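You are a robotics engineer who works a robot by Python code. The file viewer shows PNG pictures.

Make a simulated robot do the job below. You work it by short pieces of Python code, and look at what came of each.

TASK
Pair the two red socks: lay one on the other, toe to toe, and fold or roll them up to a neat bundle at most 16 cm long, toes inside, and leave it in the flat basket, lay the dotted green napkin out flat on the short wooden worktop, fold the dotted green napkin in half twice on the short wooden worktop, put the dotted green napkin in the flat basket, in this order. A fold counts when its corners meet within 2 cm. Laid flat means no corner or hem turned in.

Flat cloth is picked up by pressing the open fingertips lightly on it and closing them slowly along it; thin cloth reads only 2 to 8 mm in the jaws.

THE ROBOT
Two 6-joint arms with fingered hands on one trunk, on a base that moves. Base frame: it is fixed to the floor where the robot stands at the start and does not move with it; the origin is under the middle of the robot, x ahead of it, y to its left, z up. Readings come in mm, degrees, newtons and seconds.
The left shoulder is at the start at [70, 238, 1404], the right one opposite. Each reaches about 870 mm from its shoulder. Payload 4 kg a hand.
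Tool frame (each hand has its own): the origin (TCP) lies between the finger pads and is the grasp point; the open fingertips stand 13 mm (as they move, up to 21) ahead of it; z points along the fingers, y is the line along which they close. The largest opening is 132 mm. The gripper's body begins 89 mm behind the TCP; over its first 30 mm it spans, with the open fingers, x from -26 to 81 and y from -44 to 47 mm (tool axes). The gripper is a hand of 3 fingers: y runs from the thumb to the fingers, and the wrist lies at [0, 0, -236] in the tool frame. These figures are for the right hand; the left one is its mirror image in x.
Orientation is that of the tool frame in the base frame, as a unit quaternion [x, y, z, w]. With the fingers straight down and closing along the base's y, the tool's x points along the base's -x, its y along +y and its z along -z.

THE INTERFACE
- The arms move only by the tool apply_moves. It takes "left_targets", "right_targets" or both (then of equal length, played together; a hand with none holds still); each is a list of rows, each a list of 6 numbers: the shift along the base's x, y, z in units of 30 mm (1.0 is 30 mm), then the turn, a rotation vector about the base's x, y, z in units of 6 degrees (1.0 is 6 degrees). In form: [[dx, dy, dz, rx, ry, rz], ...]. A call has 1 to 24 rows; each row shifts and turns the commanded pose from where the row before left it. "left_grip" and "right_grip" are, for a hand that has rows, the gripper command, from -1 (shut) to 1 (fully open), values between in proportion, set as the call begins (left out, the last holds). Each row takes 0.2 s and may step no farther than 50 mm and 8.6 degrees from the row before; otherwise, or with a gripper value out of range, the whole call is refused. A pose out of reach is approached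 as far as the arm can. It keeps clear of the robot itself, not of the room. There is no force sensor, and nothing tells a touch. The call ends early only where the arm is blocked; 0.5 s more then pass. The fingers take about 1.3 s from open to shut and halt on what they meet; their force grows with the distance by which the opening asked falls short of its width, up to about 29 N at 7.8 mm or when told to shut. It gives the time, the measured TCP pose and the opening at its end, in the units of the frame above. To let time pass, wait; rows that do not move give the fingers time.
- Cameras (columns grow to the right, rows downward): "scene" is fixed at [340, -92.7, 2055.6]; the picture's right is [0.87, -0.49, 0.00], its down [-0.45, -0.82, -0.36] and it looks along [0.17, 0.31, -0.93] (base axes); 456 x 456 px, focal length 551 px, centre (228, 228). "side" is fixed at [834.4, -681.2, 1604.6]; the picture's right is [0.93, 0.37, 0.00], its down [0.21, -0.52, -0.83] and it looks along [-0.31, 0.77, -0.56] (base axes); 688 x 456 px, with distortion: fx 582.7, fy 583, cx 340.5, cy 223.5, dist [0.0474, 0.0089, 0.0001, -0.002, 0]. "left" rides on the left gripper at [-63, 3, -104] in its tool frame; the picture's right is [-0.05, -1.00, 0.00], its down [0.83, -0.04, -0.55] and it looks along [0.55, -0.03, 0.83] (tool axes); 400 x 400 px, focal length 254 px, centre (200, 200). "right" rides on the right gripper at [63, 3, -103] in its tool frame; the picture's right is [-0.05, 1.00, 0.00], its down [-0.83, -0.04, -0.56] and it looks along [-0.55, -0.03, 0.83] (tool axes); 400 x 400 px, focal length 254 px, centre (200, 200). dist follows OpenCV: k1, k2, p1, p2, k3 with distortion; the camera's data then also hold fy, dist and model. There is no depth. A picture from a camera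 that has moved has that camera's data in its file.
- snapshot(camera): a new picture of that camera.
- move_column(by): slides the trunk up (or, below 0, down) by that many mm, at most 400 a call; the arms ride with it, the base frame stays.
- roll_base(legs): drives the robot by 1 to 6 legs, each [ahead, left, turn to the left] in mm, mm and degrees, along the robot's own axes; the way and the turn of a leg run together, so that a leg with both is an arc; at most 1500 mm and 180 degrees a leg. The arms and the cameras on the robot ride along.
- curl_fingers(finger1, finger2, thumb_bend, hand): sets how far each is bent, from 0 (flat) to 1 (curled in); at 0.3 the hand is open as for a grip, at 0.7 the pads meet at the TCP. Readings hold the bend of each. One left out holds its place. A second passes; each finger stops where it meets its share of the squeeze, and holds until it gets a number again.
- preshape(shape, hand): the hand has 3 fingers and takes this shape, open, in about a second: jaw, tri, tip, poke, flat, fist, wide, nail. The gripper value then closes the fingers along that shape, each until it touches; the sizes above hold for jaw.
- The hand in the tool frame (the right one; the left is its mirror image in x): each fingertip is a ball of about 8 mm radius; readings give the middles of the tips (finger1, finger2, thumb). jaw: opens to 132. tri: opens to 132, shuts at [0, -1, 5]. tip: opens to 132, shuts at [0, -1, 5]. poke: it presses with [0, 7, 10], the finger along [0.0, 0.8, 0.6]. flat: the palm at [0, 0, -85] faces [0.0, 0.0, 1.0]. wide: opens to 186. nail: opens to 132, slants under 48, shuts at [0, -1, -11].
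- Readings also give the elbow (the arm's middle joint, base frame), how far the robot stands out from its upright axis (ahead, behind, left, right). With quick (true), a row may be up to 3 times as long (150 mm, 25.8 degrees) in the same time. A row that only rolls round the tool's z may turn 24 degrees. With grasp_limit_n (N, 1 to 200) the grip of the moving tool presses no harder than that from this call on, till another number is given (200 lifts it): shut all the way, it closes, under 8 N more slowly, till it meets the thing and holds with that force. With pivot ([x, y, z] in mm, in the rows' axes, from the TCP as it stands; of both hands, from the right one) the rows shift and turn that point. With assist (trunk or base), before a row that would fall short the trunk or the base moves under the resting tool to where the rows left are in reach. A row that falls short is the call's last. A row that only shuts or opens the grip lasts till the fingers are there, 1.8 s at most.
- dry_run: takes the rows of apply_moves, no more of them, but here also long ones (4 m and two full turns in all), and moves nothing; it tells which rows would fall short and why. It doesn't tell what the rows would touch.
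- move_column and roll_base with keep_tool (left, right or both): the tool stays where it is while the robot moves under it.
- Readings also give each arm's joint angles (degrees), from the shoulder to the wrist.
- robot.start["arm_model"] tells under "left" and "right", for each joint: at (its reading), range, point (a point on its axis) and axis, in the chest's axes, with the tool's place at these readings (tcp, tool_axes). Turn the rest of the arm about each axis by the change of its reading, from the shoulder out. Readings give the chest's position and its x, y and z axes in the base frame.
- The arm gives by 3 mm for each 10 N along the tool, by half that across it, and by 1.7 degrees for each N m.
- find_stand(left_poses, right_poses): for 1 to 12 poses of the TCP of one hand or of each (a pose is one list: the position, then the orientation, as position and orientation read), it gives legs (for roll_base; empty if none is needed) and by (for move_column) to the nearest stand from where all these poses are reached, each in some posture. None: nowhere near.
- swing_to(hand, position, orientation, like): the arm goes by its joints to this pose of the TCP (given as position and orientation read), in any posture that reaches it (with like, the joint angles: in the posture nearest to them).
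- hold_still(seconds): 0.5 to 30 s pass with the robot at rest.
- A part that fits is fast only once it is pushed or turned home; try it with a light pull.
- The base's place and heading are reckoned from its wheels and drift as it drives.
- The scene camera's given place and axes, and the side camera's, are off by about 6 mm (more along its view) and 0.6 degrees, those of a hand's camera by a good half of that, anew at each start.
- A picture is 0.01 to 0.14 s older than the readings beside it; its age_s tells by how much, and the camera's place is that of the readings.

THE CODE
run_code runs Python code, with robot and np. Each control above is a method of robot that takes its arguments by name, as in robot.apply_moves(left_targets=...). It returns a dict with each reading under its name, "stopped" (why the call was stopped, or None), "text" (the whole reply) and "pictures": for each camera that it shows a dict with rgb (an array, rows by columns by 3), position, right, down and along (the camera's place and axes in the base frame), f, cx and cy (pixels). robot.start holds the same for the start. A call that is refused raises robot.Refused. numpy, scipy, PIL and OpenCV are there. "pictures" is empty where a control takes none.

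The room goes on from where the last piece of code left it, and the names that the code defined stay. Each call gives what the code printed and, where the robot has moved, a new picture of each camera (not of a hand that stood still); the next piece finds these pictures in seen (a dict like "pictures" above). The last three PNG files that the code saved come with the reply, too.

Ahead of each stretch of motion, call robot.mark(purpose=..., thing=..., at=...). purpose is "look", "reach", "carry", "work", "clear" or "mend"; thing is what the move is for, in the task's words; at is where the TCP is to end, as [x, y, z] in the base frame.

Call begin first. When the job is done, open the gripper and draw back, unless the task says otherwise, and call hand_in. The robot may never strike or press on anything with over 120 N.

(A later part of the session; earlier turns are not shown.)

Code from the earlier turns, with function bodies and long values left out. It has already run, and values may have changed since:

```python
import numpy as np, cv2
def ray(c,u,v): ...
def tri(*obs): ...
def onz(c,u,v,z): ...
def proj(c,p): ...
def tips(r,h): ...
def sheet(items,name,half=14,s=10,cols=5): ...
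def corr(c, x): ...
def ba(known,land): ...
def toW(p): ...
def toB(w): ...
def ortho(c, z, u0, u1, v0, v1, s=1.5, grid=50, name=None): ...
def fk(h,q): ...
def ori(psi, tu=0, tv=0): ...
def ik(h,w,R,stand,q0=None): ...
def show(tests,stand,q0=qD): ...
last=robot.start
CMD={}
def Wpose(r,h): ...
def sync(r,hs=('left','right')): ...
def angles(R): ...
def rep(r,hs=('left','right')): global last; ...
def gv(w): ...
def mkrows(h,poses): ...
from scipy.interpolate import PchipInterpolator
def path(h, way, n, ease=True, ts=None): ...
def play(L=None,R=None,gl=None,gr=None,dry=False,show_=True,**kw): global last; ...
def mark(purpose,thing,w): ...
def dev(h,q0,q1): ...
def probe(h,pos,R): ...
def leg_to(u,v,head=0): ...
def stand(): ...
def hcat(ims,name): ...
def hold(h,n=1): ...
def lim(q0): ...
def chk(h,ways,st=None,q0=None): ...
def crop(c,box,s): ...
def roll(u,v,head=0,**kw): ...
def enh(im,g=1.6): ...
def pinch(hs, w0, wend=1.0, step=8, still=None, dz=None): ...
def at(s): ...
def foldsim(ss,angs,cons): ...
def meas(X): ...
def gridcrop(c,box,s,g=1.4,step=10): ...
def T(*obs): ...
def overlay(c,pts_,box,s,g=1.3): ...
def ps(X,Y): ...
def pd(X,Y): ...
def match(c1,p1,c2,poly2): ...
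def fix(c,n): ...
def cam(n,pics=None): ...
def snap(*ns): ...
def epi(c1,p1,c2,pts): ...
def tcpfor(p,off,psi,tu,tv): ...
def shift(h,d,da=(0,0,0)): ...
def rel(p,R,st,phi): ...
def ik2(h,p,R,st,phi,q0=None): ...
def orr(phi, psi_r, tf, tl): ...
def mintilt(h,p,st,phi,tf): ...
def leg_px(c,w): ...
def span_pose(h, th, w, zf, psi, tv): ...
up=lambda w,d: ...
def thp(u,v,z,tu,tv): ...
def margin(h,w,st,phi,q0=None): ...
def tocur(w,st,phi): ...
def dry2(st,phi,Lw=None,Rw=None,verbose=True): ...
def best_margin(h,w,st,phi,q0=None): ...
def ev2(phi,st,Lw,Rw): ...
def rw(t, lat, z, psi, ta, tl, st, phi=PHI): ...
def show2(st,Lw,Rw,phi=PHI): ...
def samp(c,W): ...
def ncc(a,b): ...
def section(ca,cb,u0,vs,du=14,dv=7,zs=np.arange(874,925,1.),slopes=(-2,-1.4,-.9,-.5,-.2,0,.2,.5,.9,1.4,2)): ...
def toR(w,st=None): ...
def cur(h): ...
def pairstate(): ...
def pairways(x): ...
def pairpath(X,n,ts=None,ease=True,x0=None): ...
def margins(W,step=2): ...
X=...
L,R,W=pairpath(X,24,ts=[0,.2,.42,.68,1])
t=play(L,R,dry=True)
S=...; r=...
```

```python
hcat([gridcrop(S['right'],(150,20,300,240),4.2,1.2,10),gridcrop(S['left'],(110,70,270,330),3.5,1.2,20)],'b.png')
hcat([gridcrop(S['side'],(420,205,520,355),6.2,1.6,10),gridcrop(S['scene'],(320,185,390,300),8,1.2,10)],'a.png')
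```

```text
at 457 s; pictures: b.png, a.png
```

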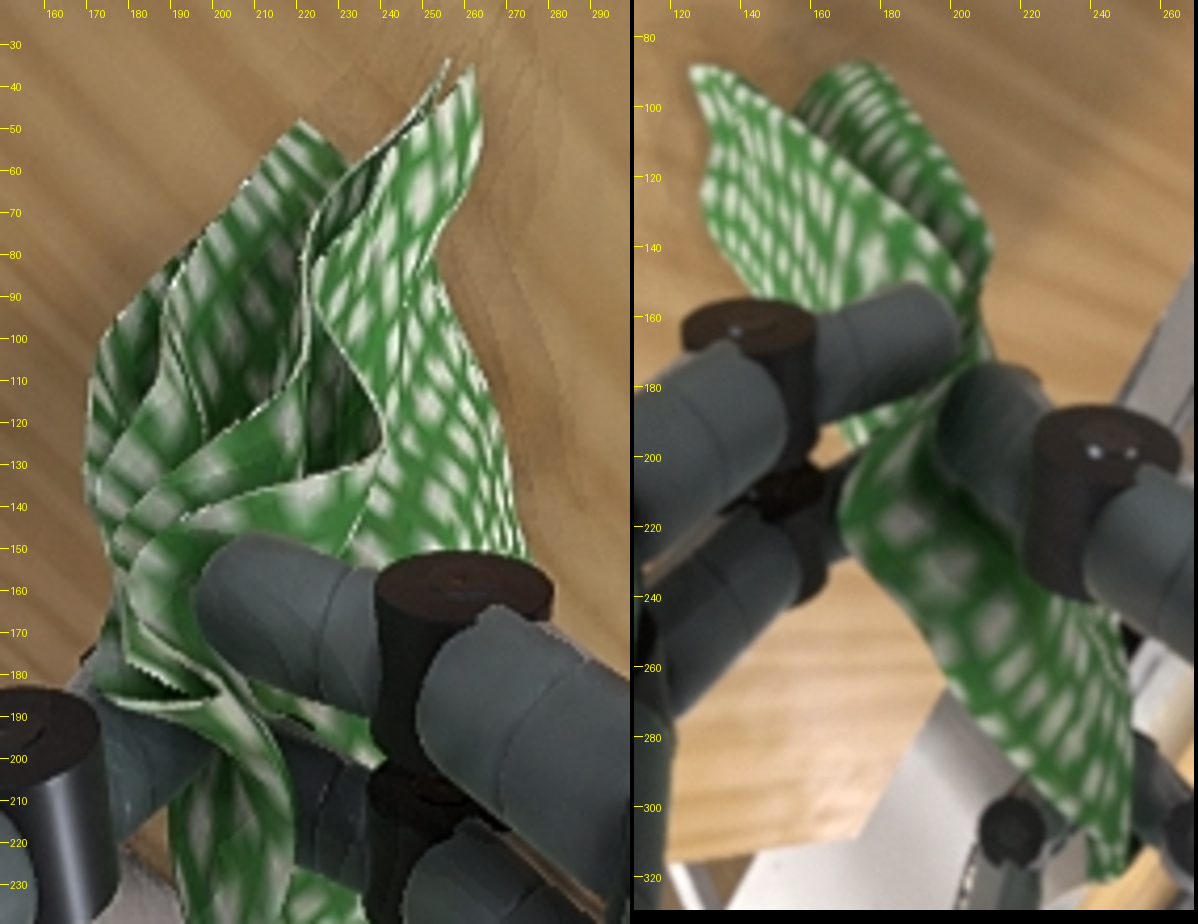

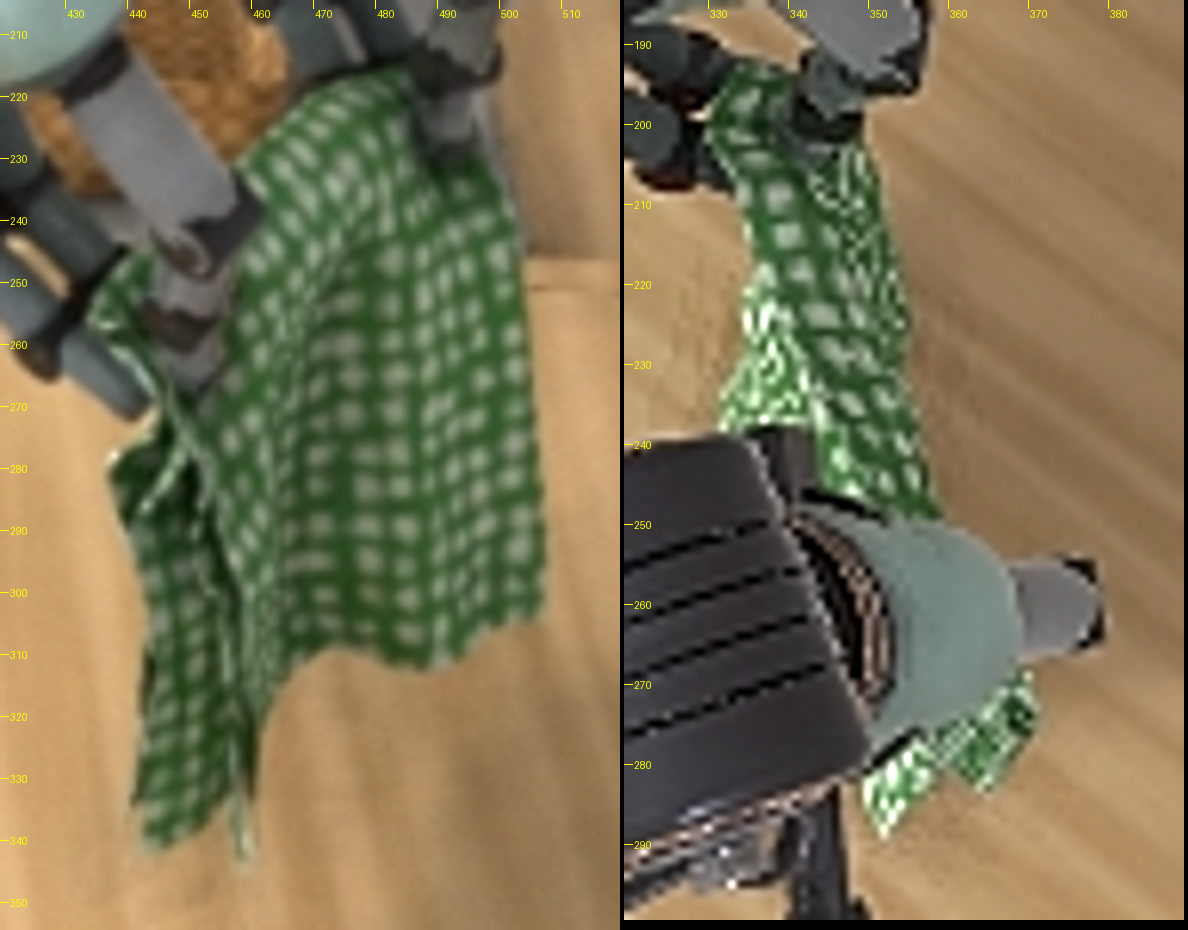

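```python
def TR(*o):
    p,e=T(*o);return toR((*p,0,0,0))[:3].round(1),p.round(1),e
print('near pair',TR((S['right'],262,35),(S['side'],443,342)),TR((S['right'],256,33.5),(S['side'],443,342)))
print('near pair sc',TR((S['right'],262,35),(S['scene'],352,289)))
print('far pair',TR((S['right'],221,48),(S['side'],459,345)),TR((S['right'],221,48),(S['scene'],364,283.5)))
print('far tube end',TR((S['left'],176,87),(S['side'],507,303)))
for z in (900,910,920): print('near tube end',z,toR((*toW(onz(S['left'],126,89,z)),0,0,0))[:3].round(1))
print(pairstate().round(1))
for h in('left','right'): print(h,[toR((*p,0,0,0))[:3].round(1).tolist() for p in toW(tips(last,h))])
```

```text
near pair (array([789.8, -77.9, 895. ]), array([228.6, 120.9, 895. ]), [2.7, 2.7]) (array([792.4, -81.4, 899.9]), array([228.5, 116.4, 899.9]), [1.9, 1.9])
near pair sc (array([801.3, -69.5, 858.3]), array([242.8, 120.3, 858.3]), [1.8, 1.8])
far pair (array([819.6, -76. , 907.8]), array([253.3, 103.9, 907.8]), [1.3, 1.3]) (array([820.9, -73.2, 901. ]), array([256. , 105.3, 901. ]), [2.0, 2.0])
far tube end (array([829.9,  62.9, 913.4]), array([347.3, 206.7, 913.4]), [0.3, 0.3])
near tube end 900 [790.2  77.6 900. ]
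near tube end 910 [788.2  80.7 910. ]
near tube end 920 [786.1  83.8 920. ]
[ 772.   -2. 1048. 1048.   90.  135.   67.   29.  -13.   84.   29.   13.]
left [[771.8, 75.9, 1041.5], [762.1, 55.3, 1041.6], [776.2, 61.6, 1050.4]]
right [[767.1, -77.4, 1037.0], [768.0, -53.6, 1043.0], [779.1, -68.6, 1048.5]]
at 457 s; pictures: none, as the robot has not moved
```

```python
X=[(756,-2,1027,1027,90,141,67,24,-12,84,24,12),
   (684,-2,960,960,90,141,68,10,-12,85,10,12),
   (612,-2,898,898,90,141,68,-4,-13,85,-4,13)]
L,R,W=pairpath(X,18,ts=[0,.17,.58,1]);margins(W,3)
t=play(L,R,dry=True)
if 'every row' in t['text']:
    mark('work','dotted green napkin',W[-1][0])
    r=play(L,R)
    S=snap('scene','side','left','right')
    hcat([crop(S['side'],(340,230,520,380),4.4),ortho(S['scene'],880,20,340,80,420,1.7)],'a.png')
```

```text
1034 [58, -12, 0, 40, 2, -71, 166] 0.0 6.0 [58, -12, 0, 40, 2, -72, -166] 0.0 6.3
1008 [56, -12, 0, 40, 2, -75, 166] 0.0 6.0 [56, -12, 0, 40, 2, -75, -166] 0.0 6.4
973 [53, -12, 0, 42, 3, -81, 167] 0.0 5.7 [52, -12, 0, 42, 3, -81, -167] 0.0 6.0
941 [50, -12, 0, 42, 3, -85, 167] 0.0 5.5 [50, -12, 0, 42, 4, -85, -167] 0.0 5.8
915 [48, -12, 0, 40, 5, -87, 167] 0.0 5.7 [48, -11, 0, 41, 5, -88, -167] 0.0 6.0
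898 [47, -11, 0, 38, 6, -89, 166] 0.0 5.9 [47, -11, 0, 39, 6, -89, -167] 0.0 6.2
every row is in reach
left fingertips at the last pose, as now bent (base frame): [[614.0, 242.0, 892.0], [598.0, 225.0, 898.0], [616.0, 225.0, 897.0]]
right fingertips at the last pose, as now bent (base frame): [[553.0, 93.0, 892.0], [563.0, 114.0, 896.0], [570.0, 97.0, 894.0]]
t 464.2 stopped None chest [-338.5  669.2 1364.9]
  left [177.2 345.4 899.4] [ 29.8 -11.   -7.5] err [-2.2 -0.4  1.4] w 4.0 q [45, -12, 0, 44, 5, -91, 167] bend [0.71, 0.71, 0.71]
     tips [[183.0, 356.1, 892.3], [163.5, 345.7, 897.9], [180.2, 339.7, 897.5]]
  right [ 91.8 238.  897.7] [46.7  4.9 12.7] err [-0.5  3.  -0.3] w 2.0 q [44, -12, 0, 45, 5, -92, -167] bend [0.71, 0.7, 0.7]
     tips [[78.8, 235.2, 890.5], [94.6, 252.9, 895.9], [96.6, 233.1, 895.1]]
at 464 s; pictures: scene, right, left, side, a.png
```

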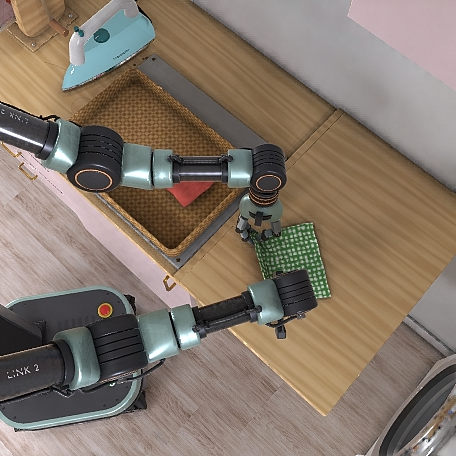

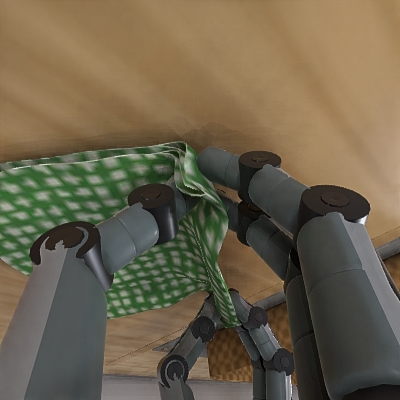

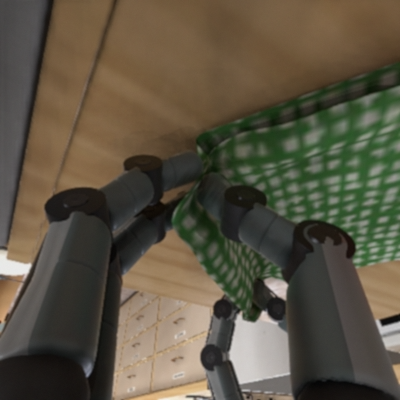

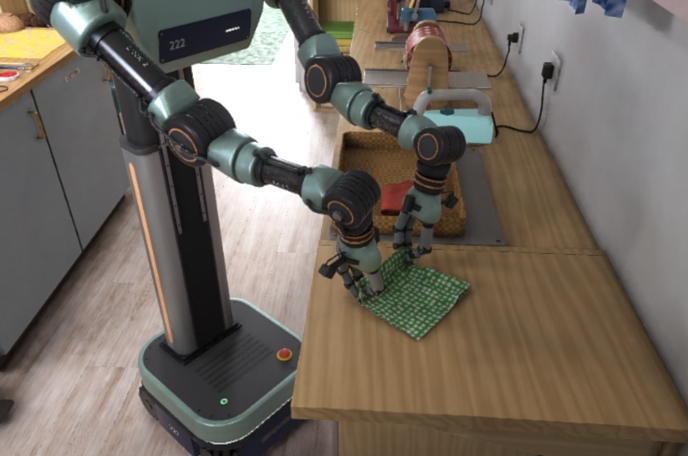

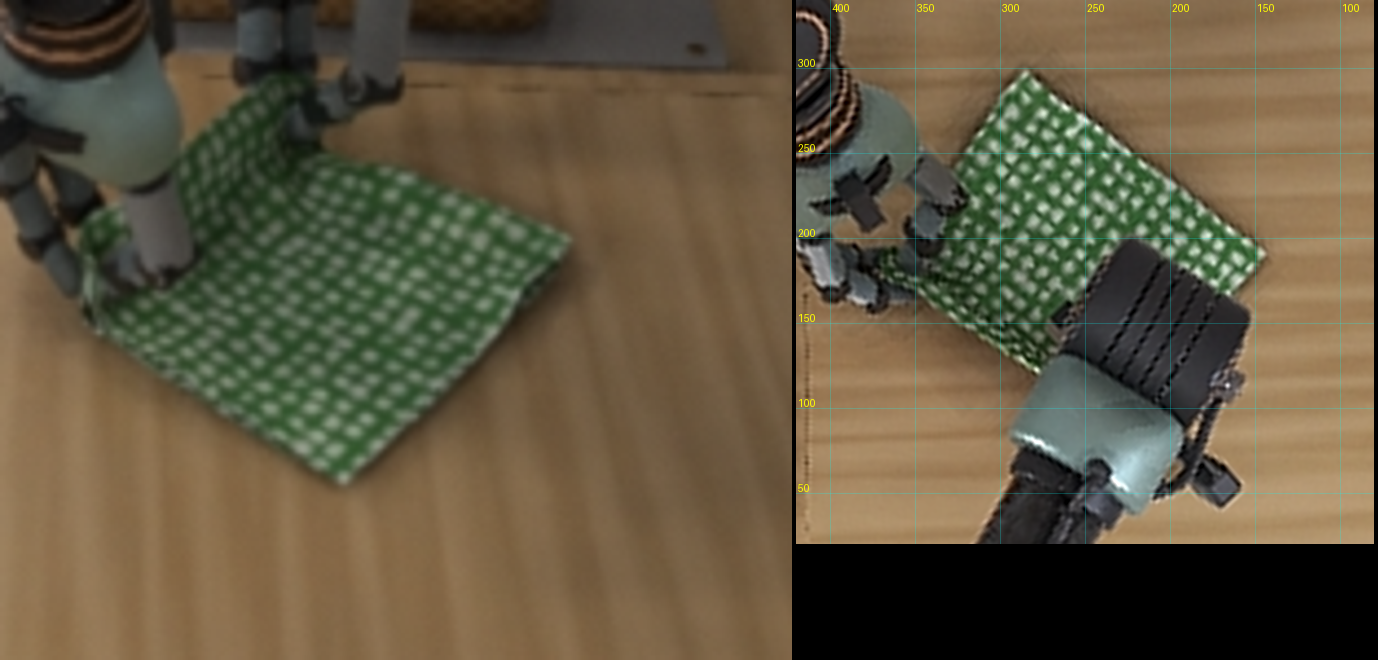

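```python
hcat([gridcrop(S['side'],(400,315,440,345),14,1.3,10),gridcrop(S['side'],(445,270,480,305),14,1.3,10)],'a.png')
hcat([gridcrop(S['scene'],(300,212,345,310),9,1.1,10),gridcrop(S['right'],(0,120,260,340),3.4,1.2,20)],'b.png')
```

```text
at 464 s; pictures: a.png, b.png
```

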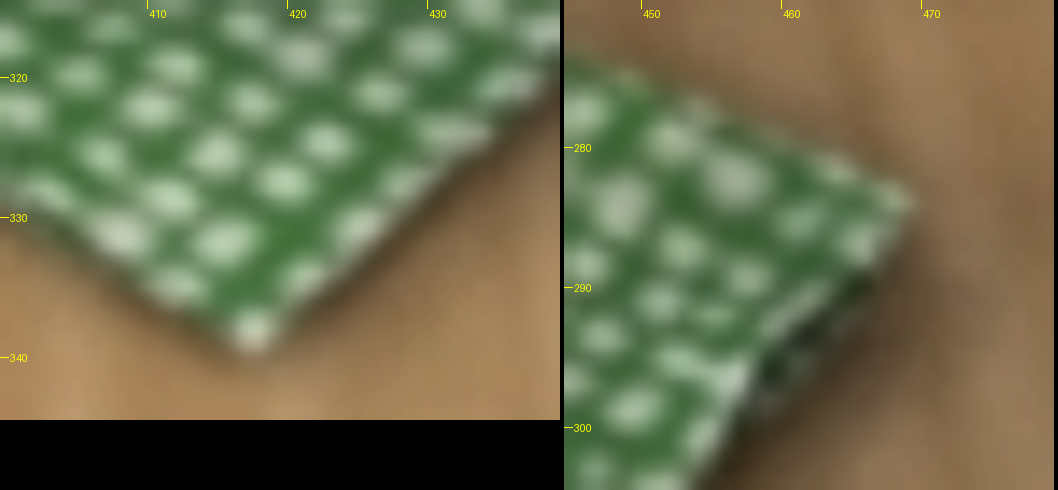

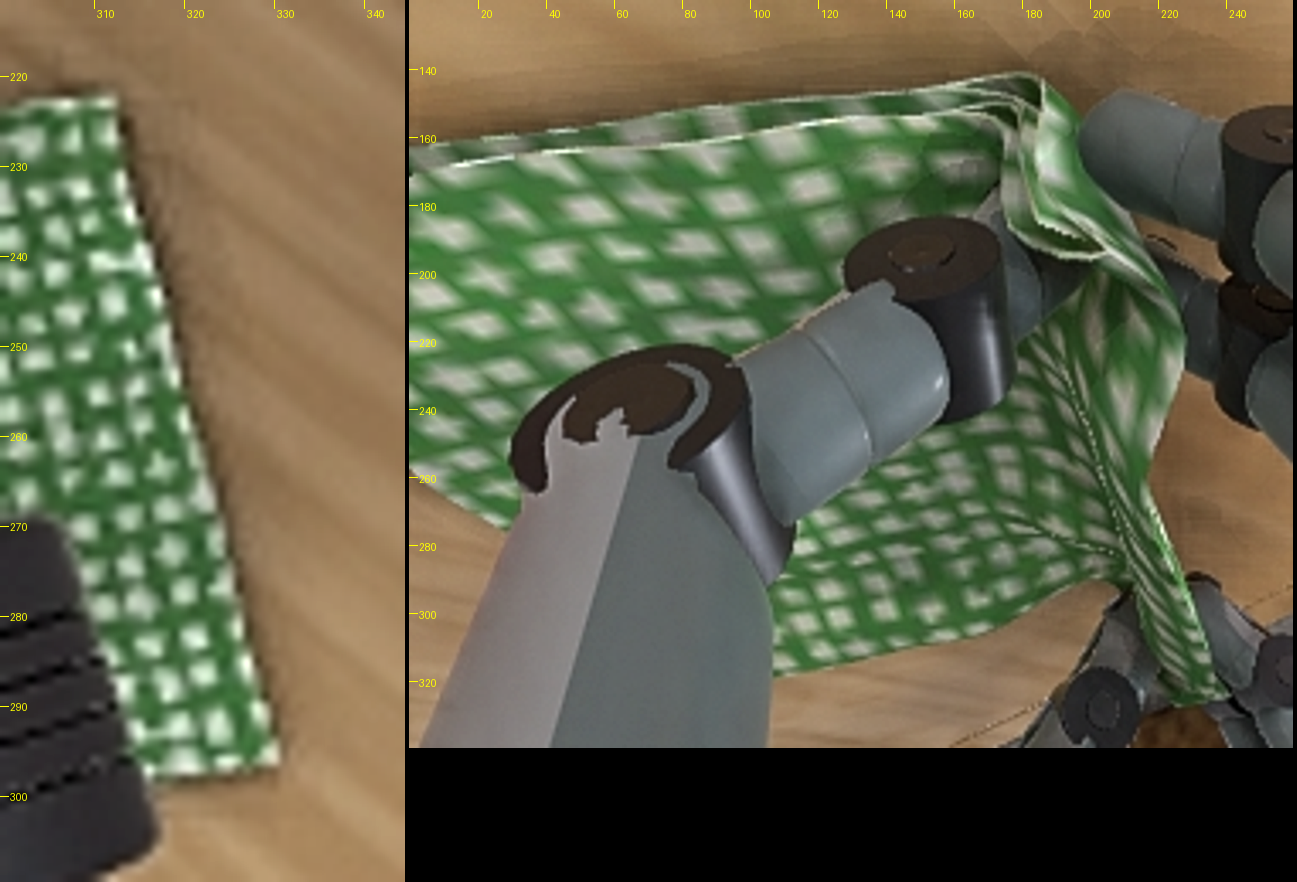

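```python
X=[(572,-2,896,896,90,141,68,-5,-14,85,-5,14)]
L,R,W=pairpath(X,5);margins(W,5)
X2=[(562,-2,912,912,90,143,68,-5,-15,85,-5,15),(575,-2,950,950,90,146,68,-3,-15,85,-3,15)]
L2,R2,W2=pairpath(X2,5,x0=np.array(X[0],float));margins(W2,2)
t=play(L+L2,R+R2,dry=True)
if 'every row' in t['text']:
    mark('clear','dotted green napkin',W2[-1][0])
    r=play(L+L2,R+R2,gl=30,gr=30,grasp_limit_n=200)
    S=snap('scene','side','left','right')
    hcat([crop(S['side'],(320,230,500,380),4.4),ortho(S['scene'],880,10,330,100,440,1.7)],'a.png')
```

```text
896 [37, -12, 0, 57, 5, -97, 166] 0.0 2.1 [37, -12, 0, 57, 5, -97, -167] 0.0 2.4
899 [35, -12, 0, 59, 5, -98, 166] 0.0 1.6 [35, -12, 0, 60, 5, -99, -167] 0.0 1.9
919 [34, -13, 0, 64, 5, -102, 166] 0.0 1.1 [34, -12, 0, 65, 5, -102, -167] 0.0 1.5
950 [36, -13, 0, 67, 5, -105, 167] 0.0 1.4 [36, -13, 0, 67, 5, -105, -166] 0.0 1.7
every row is in reach
left fingertips at the last pose, as now bent (base frame): [[580.0, 257.0, 944.0], [564.0, 240.0, 950.0], [582.0, 240.0, 949.0]]
right fingertips at the last pose, as now bent (base frame): [[517.0, 104.0, 942.0], [527.0, 125.0, 949.0], [535.0, 107.0, 947.0]]
t 466.9 stopped None chest [-338.4  669.2 1364.8]
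  left [149.2 372.5 950.1] [ 29.7 -11.5 -10. ] err [-2.7  1.8  0.1] w 30.2 q [34, -14, 0, 71, 4, -106, 167] bend [0.61, 0.61, 0.61]
     tips [[147.2, 397.0, 940.7], [126.9, 386.2, 946.7], [161.0, 351.0, 947.5]]
  right [ 61.4 258.6 951.6] [46.9  6.9 13.3] err [-0.2  2.7  1.6] w 30.1 q [34, -13, 0, 71, 4, -107, -166] bend [0.61, 0.61, 0.61]
     tips [[36.9, 266.6, 945.3], [53.0, 283.7, 952.1], [78.7, 243.0, 945.8]]
at 467 s; pictures: scene, right, left, side, a.png
```

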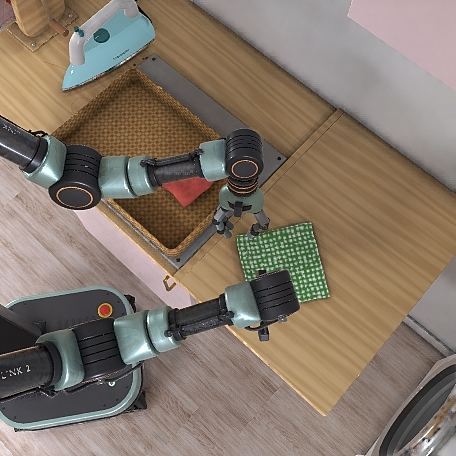

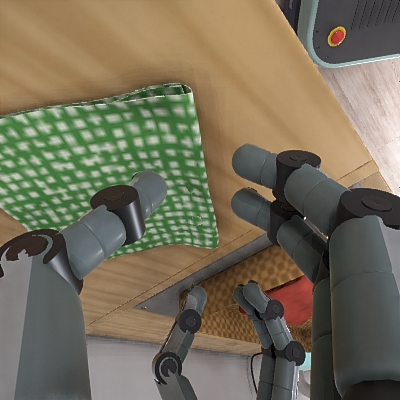

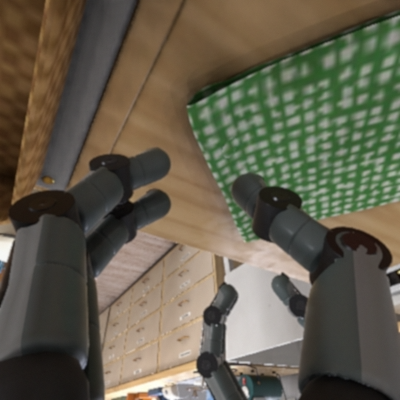

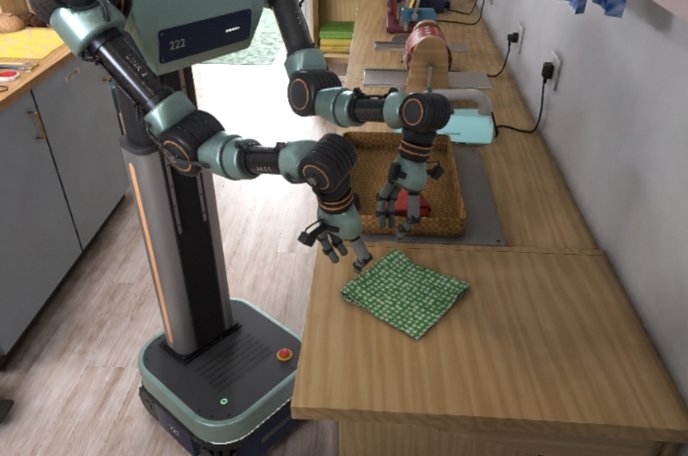

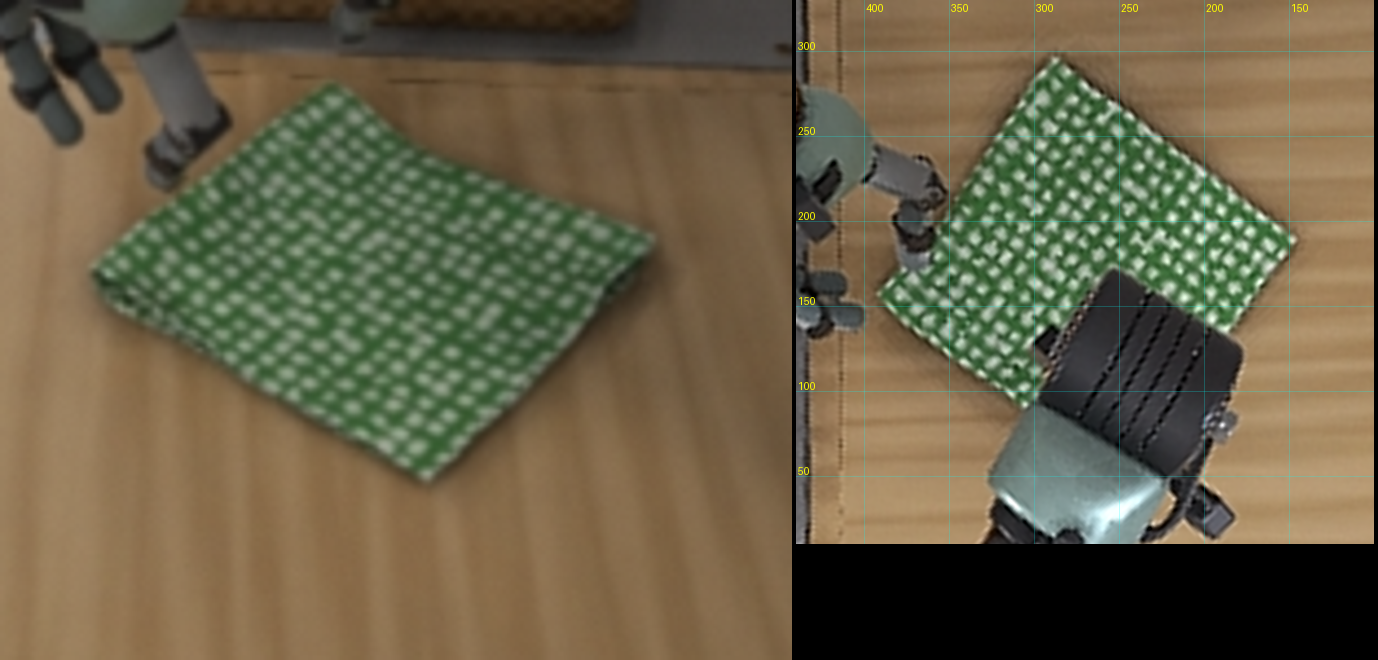

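```python
hcat([gridcrop(S['side'],(400,315,440,345),14,1.3,10),gridcrop(S['side'],(445,270,480,305),14,1.3,10),gridcrop(S['side'],(335,280,365,315),10,1.3,10)],'a.png')
hcat([gridcrop(S['right'],(60,70,240,270),4,1.2,20),gridcrop(S['left'],(170,20,350,260),3.6,1.4,20)],'b.png')
hcat([gridcrop(S['scene'],(228,212,340,310),9,1.1,10)],'c.png')
```

```text
at 467 s; pictures: a.png, b.png, c.png
```

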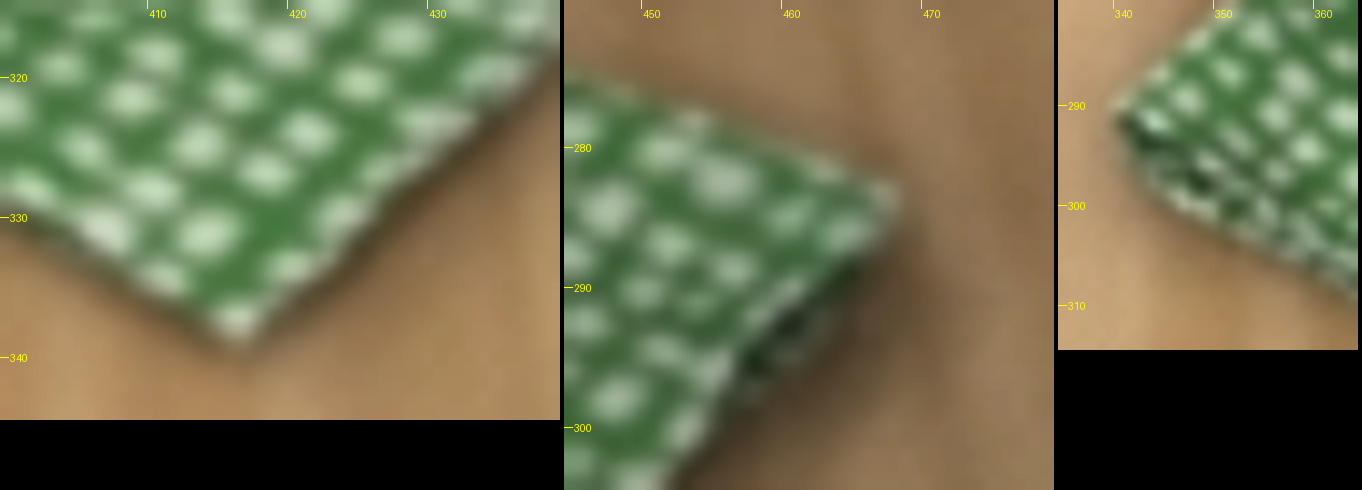

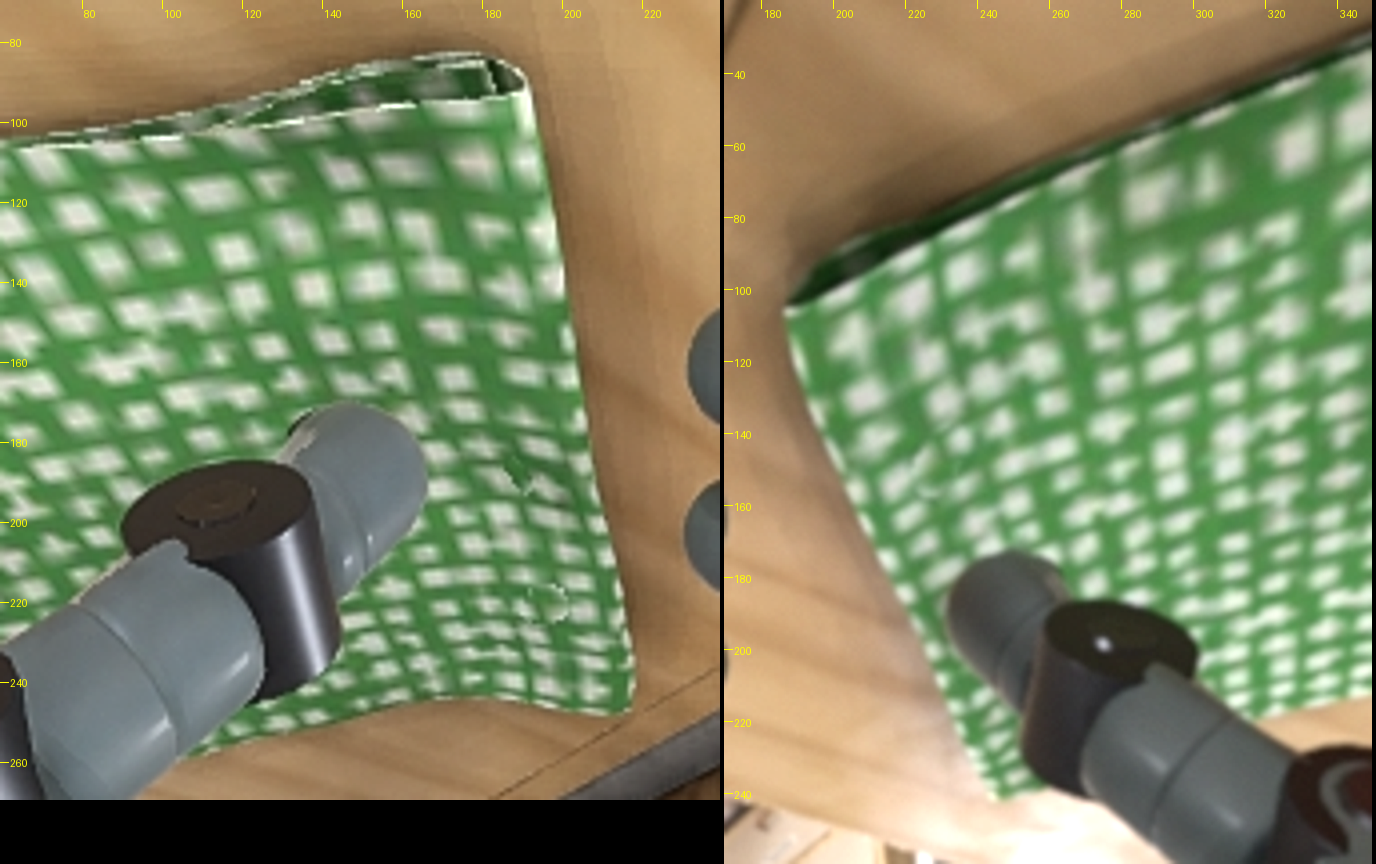

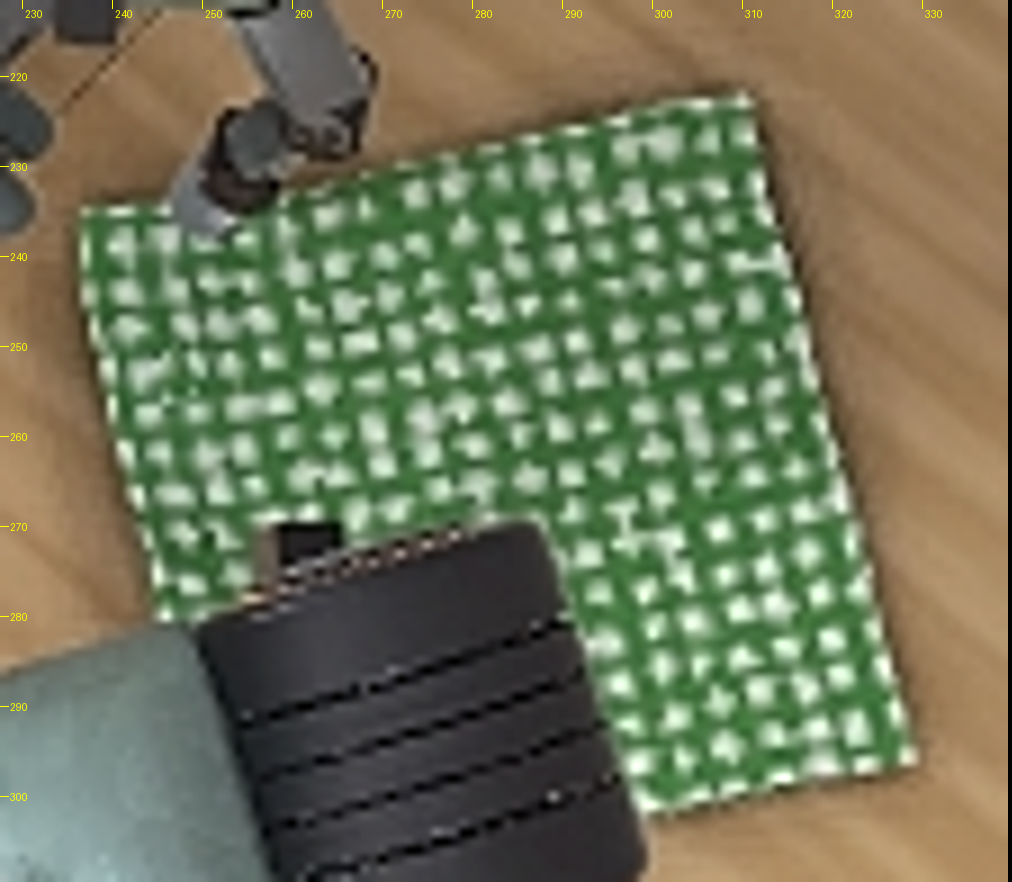

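```python
print('fold, hem end',TR((S['right'],191,92),(S['side'],340,290.5)),TR((S['right'],191,92),(S['left'],246,241)))
print('fold, tube end',TR((S['left'],186.5,106),(S['right'],217,248)),TR((S['left'],186.5,106),(S['side'],395,248.5)),TR((S['left'],186.5,106),(S['scene'],236.3,234.3)))
print('far hem corner',TR((S['scene'],329.3,296.3),(S['side'],416.5,339.3)))
print('far tube corner',TR((S['scene'],311,221.8),(S['side'],469,283.5)))
for px in[(0,116),(30,109),(60,106)]: print(px,toR((*toW(onz(S['right'],*px,880)),0,0,0))[:3].round(1))
hcat([gridcrop(S['right'],(0,80,130,140),9,1.5,10)],'a.png')
hcat([gridcrop(S['left'],(290,0,400,70),10,2.0,10)],'b.png')
# average several side pictures to lower the grain
A=np.mean([robot.snapshot(camera='side')['pictures']['side']['rgb'].astype(float) for i in range(4)],0)
c=dict(S['side']);c['rgb']=A.astype(np.uint8)
hcat([gridcrop(c,(335,275,480,350),9,1.5,10)],'c.png')
```

```text
fold, hem end (array([570.5, -87.7, 889.7]), array([ 50.3, 248.8, 889.7]), [0.6, 0.6]) (array([571.5, -86.8, 889. ]), array([ 51.5, 248.8, 889. ]), [0.7, 0.7])
fold, tube end (array([569.3,  86.1, 896.8]), array([156.8, 386.1, 896.8]), [0.3, 0.3]) (array([568. ,  83.4, 891.6]), array([154.1, 384.8, 891.6]), [0.1, 0.1]) (array([566.3,  86.1, 895.2]), array([154.3, 387.9, 895.2]), [2.6, 2.6])
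far hem corner (array([744.1, -82.5, 875.6]), array([189.9, 145.4, 875.6]), [0.5, 0.5])
far tube corner (array([738.9,  92.5, 888.5]), array([294. , 286.2, 888.5]), [0.3, 0.3])
(0, 116) [692.8 -88.2 880. ]
(30, 109) [672.4 -89.3 880. ]
(60, 106) [653.7 -87.9 880. ]
at 467 s; pictures: a.png, b.png, c.png
```

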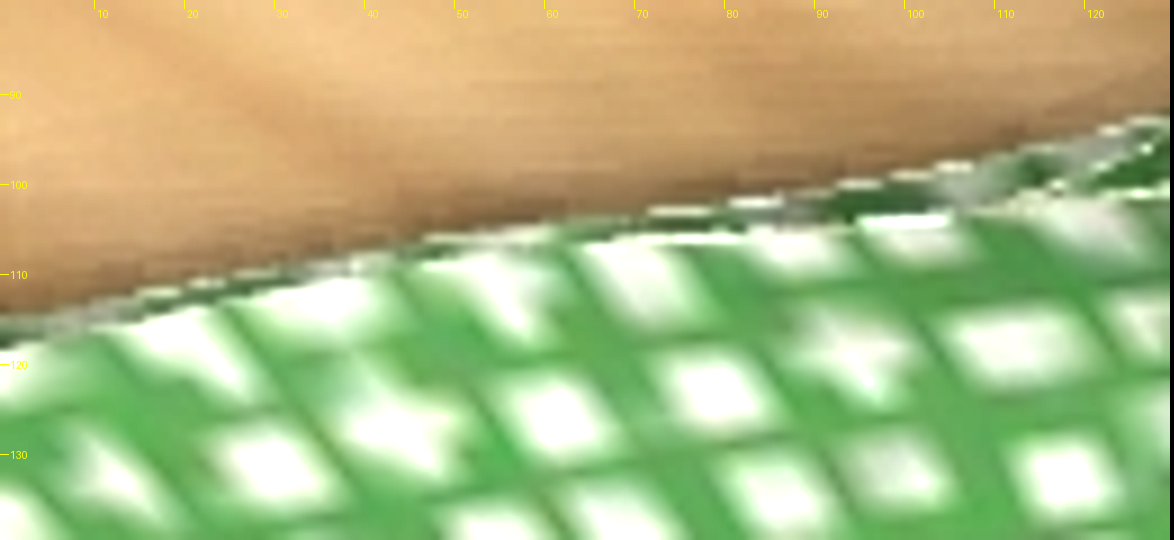

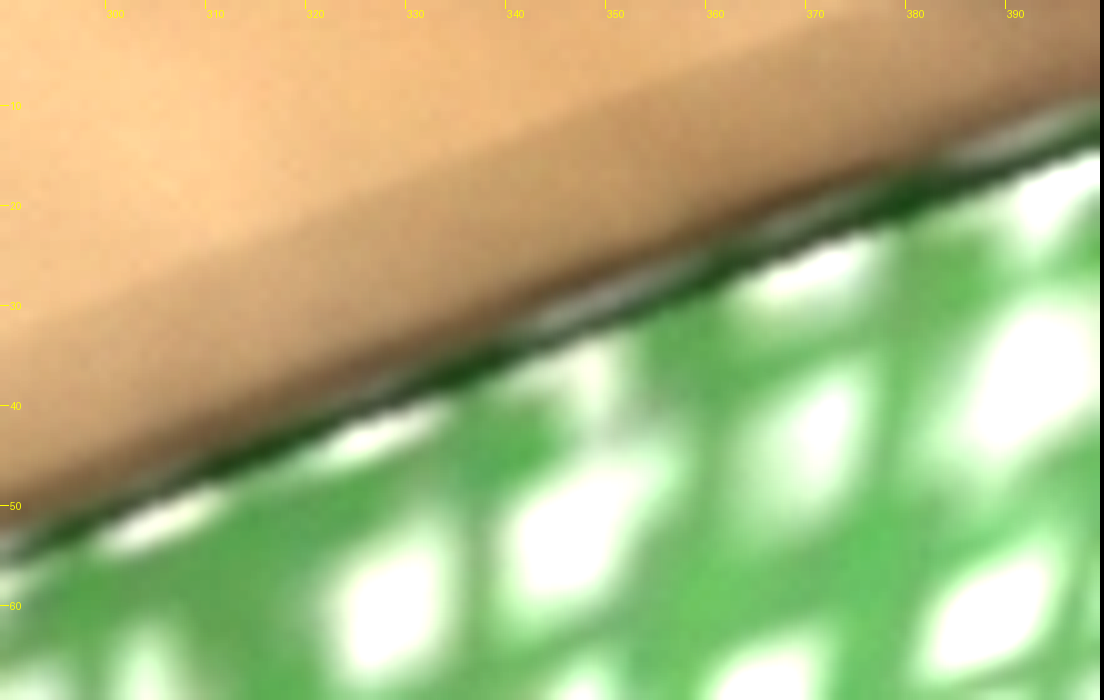

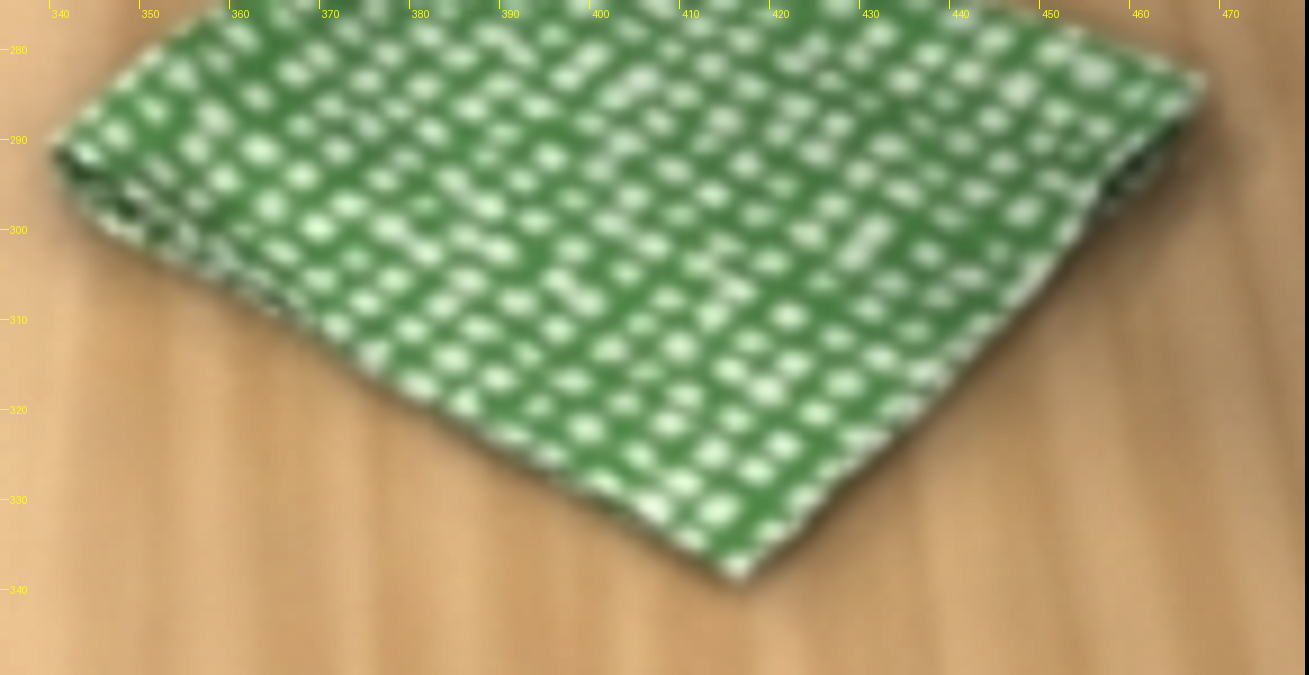

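```python
def rpose(t,lat,z,psi,ta,tl):
    s,ph=stand();return rw(t,lat,z,psi,ta,tl,s,ph)
def edge_pose(th,psi,tl,zf,yf=46):
    # thumb tip at robot-frame th, lower finger centre at height zf
    best=None
    for ta in np.arange(-14,6,.1):
        w=rpose(*th,psi,ta,tl);Rr=ori(*w[3:]);p=np.array(w[:3])-Rr.apply([0,-8.8,3.9])
        z=min((p+Rr.apply([x,yf,4.6]))[2] for x in(-12,12))
        if best is None or abs(z-zf)<best[0]: best=(abs(z-zf),tuple(float(x) for x in p.round(1))+w[3:])
    return best[1]
PL=edge_pose((607,62,885),70,-13,884.5);PR=edge_pose((608,-67,885),86,14,884.5)
print(PL,toR(PL).round(1));print(PR,toR(PR).round(1))
margins([(up(PL,20),up(PR,20)),(PL,PR)],1)
L=path('left',[up(PL,22)],5);R=path('right',[up(PR,22)],5)
t=play(L+[(np.array(PL[:3]),ori(*PL[3:]))],R+[(np.array(PR[:3]),ori(*PR[3:]))],dry=True)
if 'every row' in t['text']:
    mark('reach','dotted green napkin',PL)
    r=robot.curl_fingers(finger1=.46,finger2=.46,thumb_bend=.70,hand='left')
    r=robot.curl_fingers(finger1=.46,finger2=.46,thumb_bend=.70,hand='right')
    r=play(L,R)
    for h in('left','right'): print(h,[toR((*p,0,0,0))[:3].round(1).tolist() for p in toW(tips(last,h))])
    S=snap('scene','side','left','right')
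    hcat([gridcrop(S['right'],(80,80,340,320),2.7,1.2,20),gridcrop(S['left'],(60,80,320,320),2.7,1.2,20)],'b.png')
```

```text
(167.9, 351.6, 889.3, 31.8, -14.7, -5.0) [599.4  65.9 889.3  70.   -8.5 -13. ]
(85.5, 246.8, 889.3, 47.8, 6.9, 12.4) [599.4 -67.4 889.3  86.   -2.2  14. ]
909 [49, -12, 0, 37, 7, -93, 169] 0.0 5.9 [41, -12, 0, 52, 5, -94, -168] 0.0 3.6
889 [51, -11, 0, 30, 7, -88, 169] 0.0 6.4 [41, -12, 0, 48, 5, -90, -168] 0.0 4.1
every row is in reach
left fingertips at the last pose, as now bent (base frame): [[588.0, 254.0, 884.0], [573.0, 237.0, 890.0], [616.0, 215.0, 885.0]]
right fingertips at the last pose, as now bent (base frame): [[528.0, 109.0, 883.0], [538.0, 130.0, 888.0], [576.0, 100.0, 884.0]]
t 470.2 stopped None chest [-338.2  669.1 1364.8]
  left [166.  356.2 912.3] [ 31.9 -14.6  -4.8] err [-1.9  4.6  1. ] w 43.1 q [45, -12, 0, 46, 5, -97, 170] bend [0.46, 0.46, 0.7]
     tips [[149.7, 401.3, 907.0], [130.2, 389.8, 912.7], [169.1, 348.5, 907.4]]
  right [ 86.6 248.3 912.2] [48.1  6.8 12.3] err [1.1 1.5 0.9] w 42.6 q [39, -13, 0, 57, 4, -96, -168] bend [0.46, 0.46, 0.7]
     tips [[44.2, 272.5, 906.9], [60.0, 289.4, 912.8], [94.3, 243.8, 907.7]]
left [[554.3, 93.7, 907.0], [546.1, 72.6, 912.7], [602.2, 64.2, 907.4]]
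right [[551.1, -72.8, 906.9], [553.0, -49.7, 912.8], [608.2, -64.3, 907.7]]
at 470 s; pictures: scene, right, left, side, b.png
```

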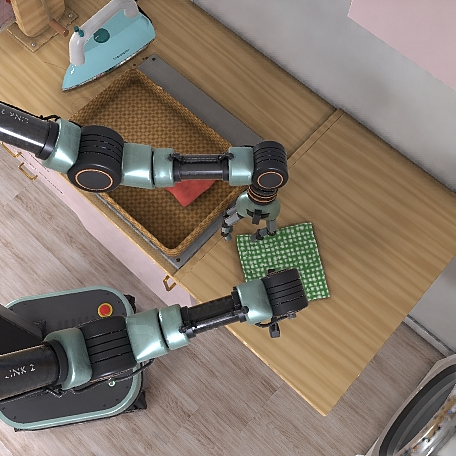

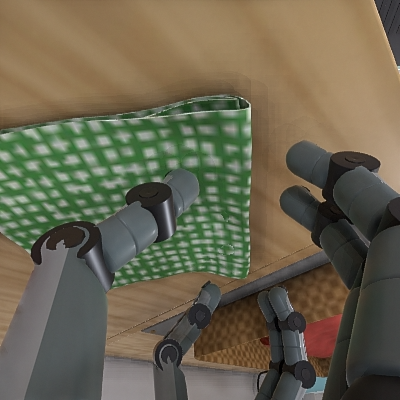

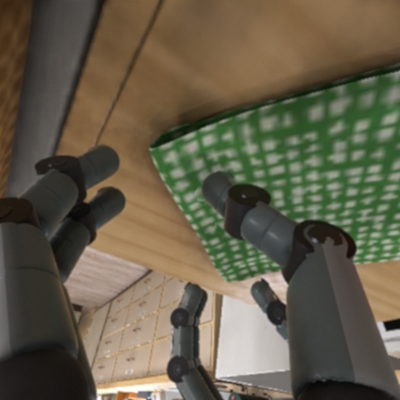

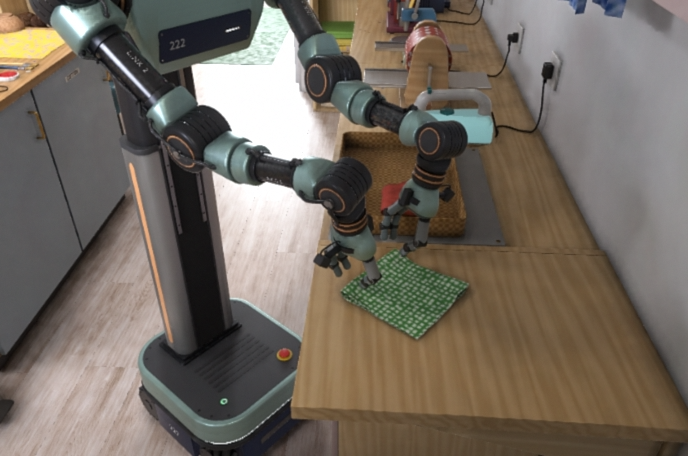

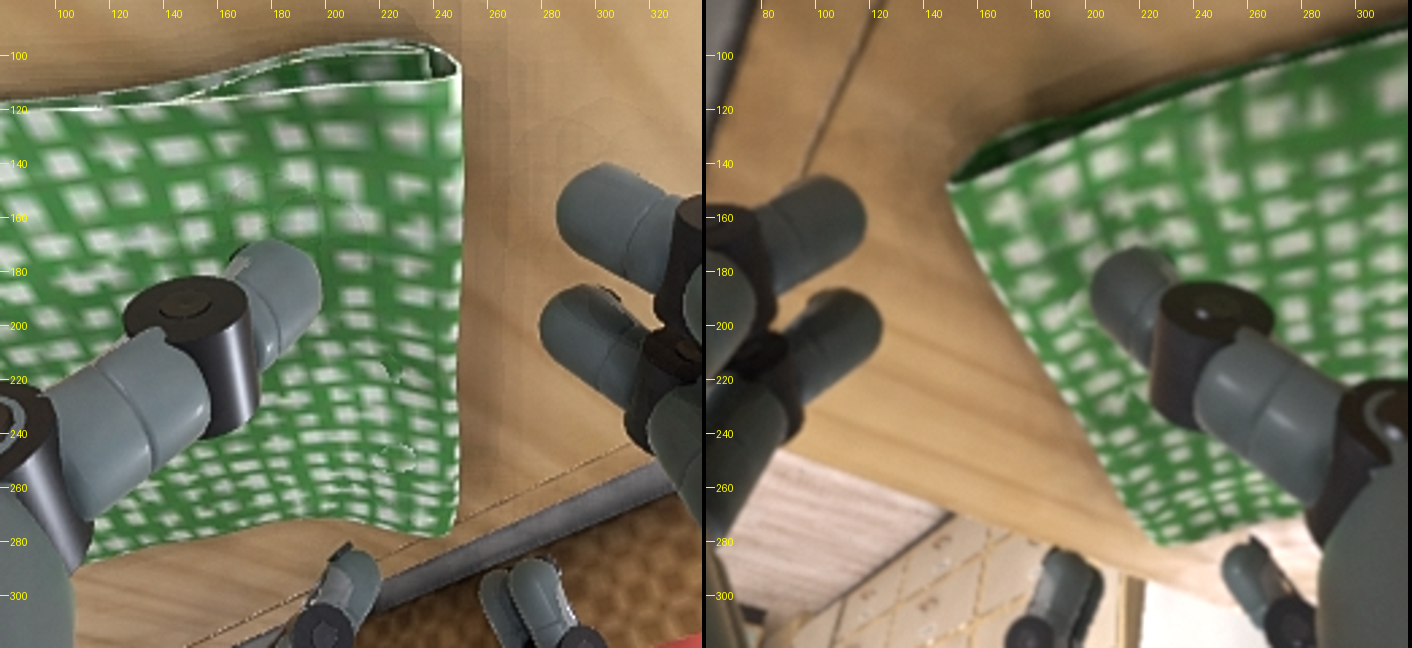

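```python
def radd(w,dt,dl,dz=0):
    s,ph=stand();a=np.array([np.cos(np.radians(ph)),np.sin(np.radians(ph))]);l=np.array([-a[1],a[0]]);d=dt*a+dl*l
    return (w[0]+d[0],w[1]+d[1],w[2]+dz)+tuple(w[3:])
PL=radd(PL,3,-1,-0.3);PR=radd(PR,0,-2,-0.3)
r=play(path('left',[PL],4),path('right',[PR],4))
for h in('left','right'): print(h,[toR((*p,0,0,0))[:3].round(1).tolist() for p in toW(tips(last,h))])
S0=snap('scene','side','left','right')
mark('work','dotted green napkin',PL)
r=robot.curl_fingers(finger1=.68,finger2=.68,hand='right');rep(r,['right'])
r=robot.curl_fingers(finger1=.68,finger2=.68,hand='left');rep(r)
S=snap('scene','side','left','right')
hcat([gridcrop(S['right'],(80,80,340,320),2.7,1.2,20),gridcrop(S['left'],(60,80,320,320),2.7,1.2,20)],'b.png')
hcat([crop(S0['side'],(320,230,500,360),3.8),crop(S['side'],(320,230,500,360),3.8)],'a.png')
```

```text
t 471.3 stopped None chest [-338.1  669.1 1364.9]
  left [166.5 351.5 890.7] [ 32.  -14.4  -5. ] err [-3.2  2.6  1.7] w 43.1 q [48, -12, 0, 37, 6, -91, 169] bend [0.46, 0.46, 0.7]
     tips [[150.1, 396.6, 885.3], [130.6, 385.1, 891.0], [169.6, 343.8, 885.8]]
  right [ 85.6 247.3 889.3] [48.1  6.8 12.3] err [1.3 2.1 0.3] w 42.1 q [39, -12, 0, 52, 5, -92, -168] bend [0.46, 0.46, 0.7]
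     tips [[43.1, 271.4, 884.0], [58.9, 288.4, 889.9], [93.3, 242.8, 884.8]]
left [[557.5, 90.3, 885.3], [549.4, 69.2, 891.0], [605.5, 60.8, 885.8]]
right [[550.9, -74.3, 884.0], [552.8, -51.2, 889.9], [608.0, -65.8, 884.8]]
t 472.5 stopped None chest [-338.4  669.3 1364.8]
  right [ 85.6 247.2 889.5] [48.1  6.8 12.3] err [1.4 1.9 0.5] w 8.6 q [39, -12, 0, 52, 5, -92, -168] bend [0.69, 0.67, 0.7]
     tips [[71.6, 246.4, 882.3], [84.4, 265.1, 887.6], [94.3, 241.5, 884.1]]
t 473.9 stopped None chest [-338.6  669.5 1364.9]
  left [166.2 351.9 891. ] [ 31.9 -14.6  -5. ] err [-3.4  3.   2. ] w 8.8 q [48, -12, 0, 37, 6, -91, 169] bend [0.68, 0.68, 0.7]
     tips [[169.1, 367.1, 883.9], [149.5, 355.4, 890.4], [169.3, 344.2, 886.1]]
  right [ 85.1 246.2 889.8] [48.1  6.8 12.3] err [0.9 1.  0.8] w 9.6 q [39, -12, 0, 52, 5, -92, -168] bend [0.67, 0.68, 0.7]
     tips [[68.7, 247.3, 882.0], [85.2, 264.0, 888.8], [93.4, 240.0, 884.1]]
at 474 s; pictures: scene, right, left, side, b.png, a.png
```

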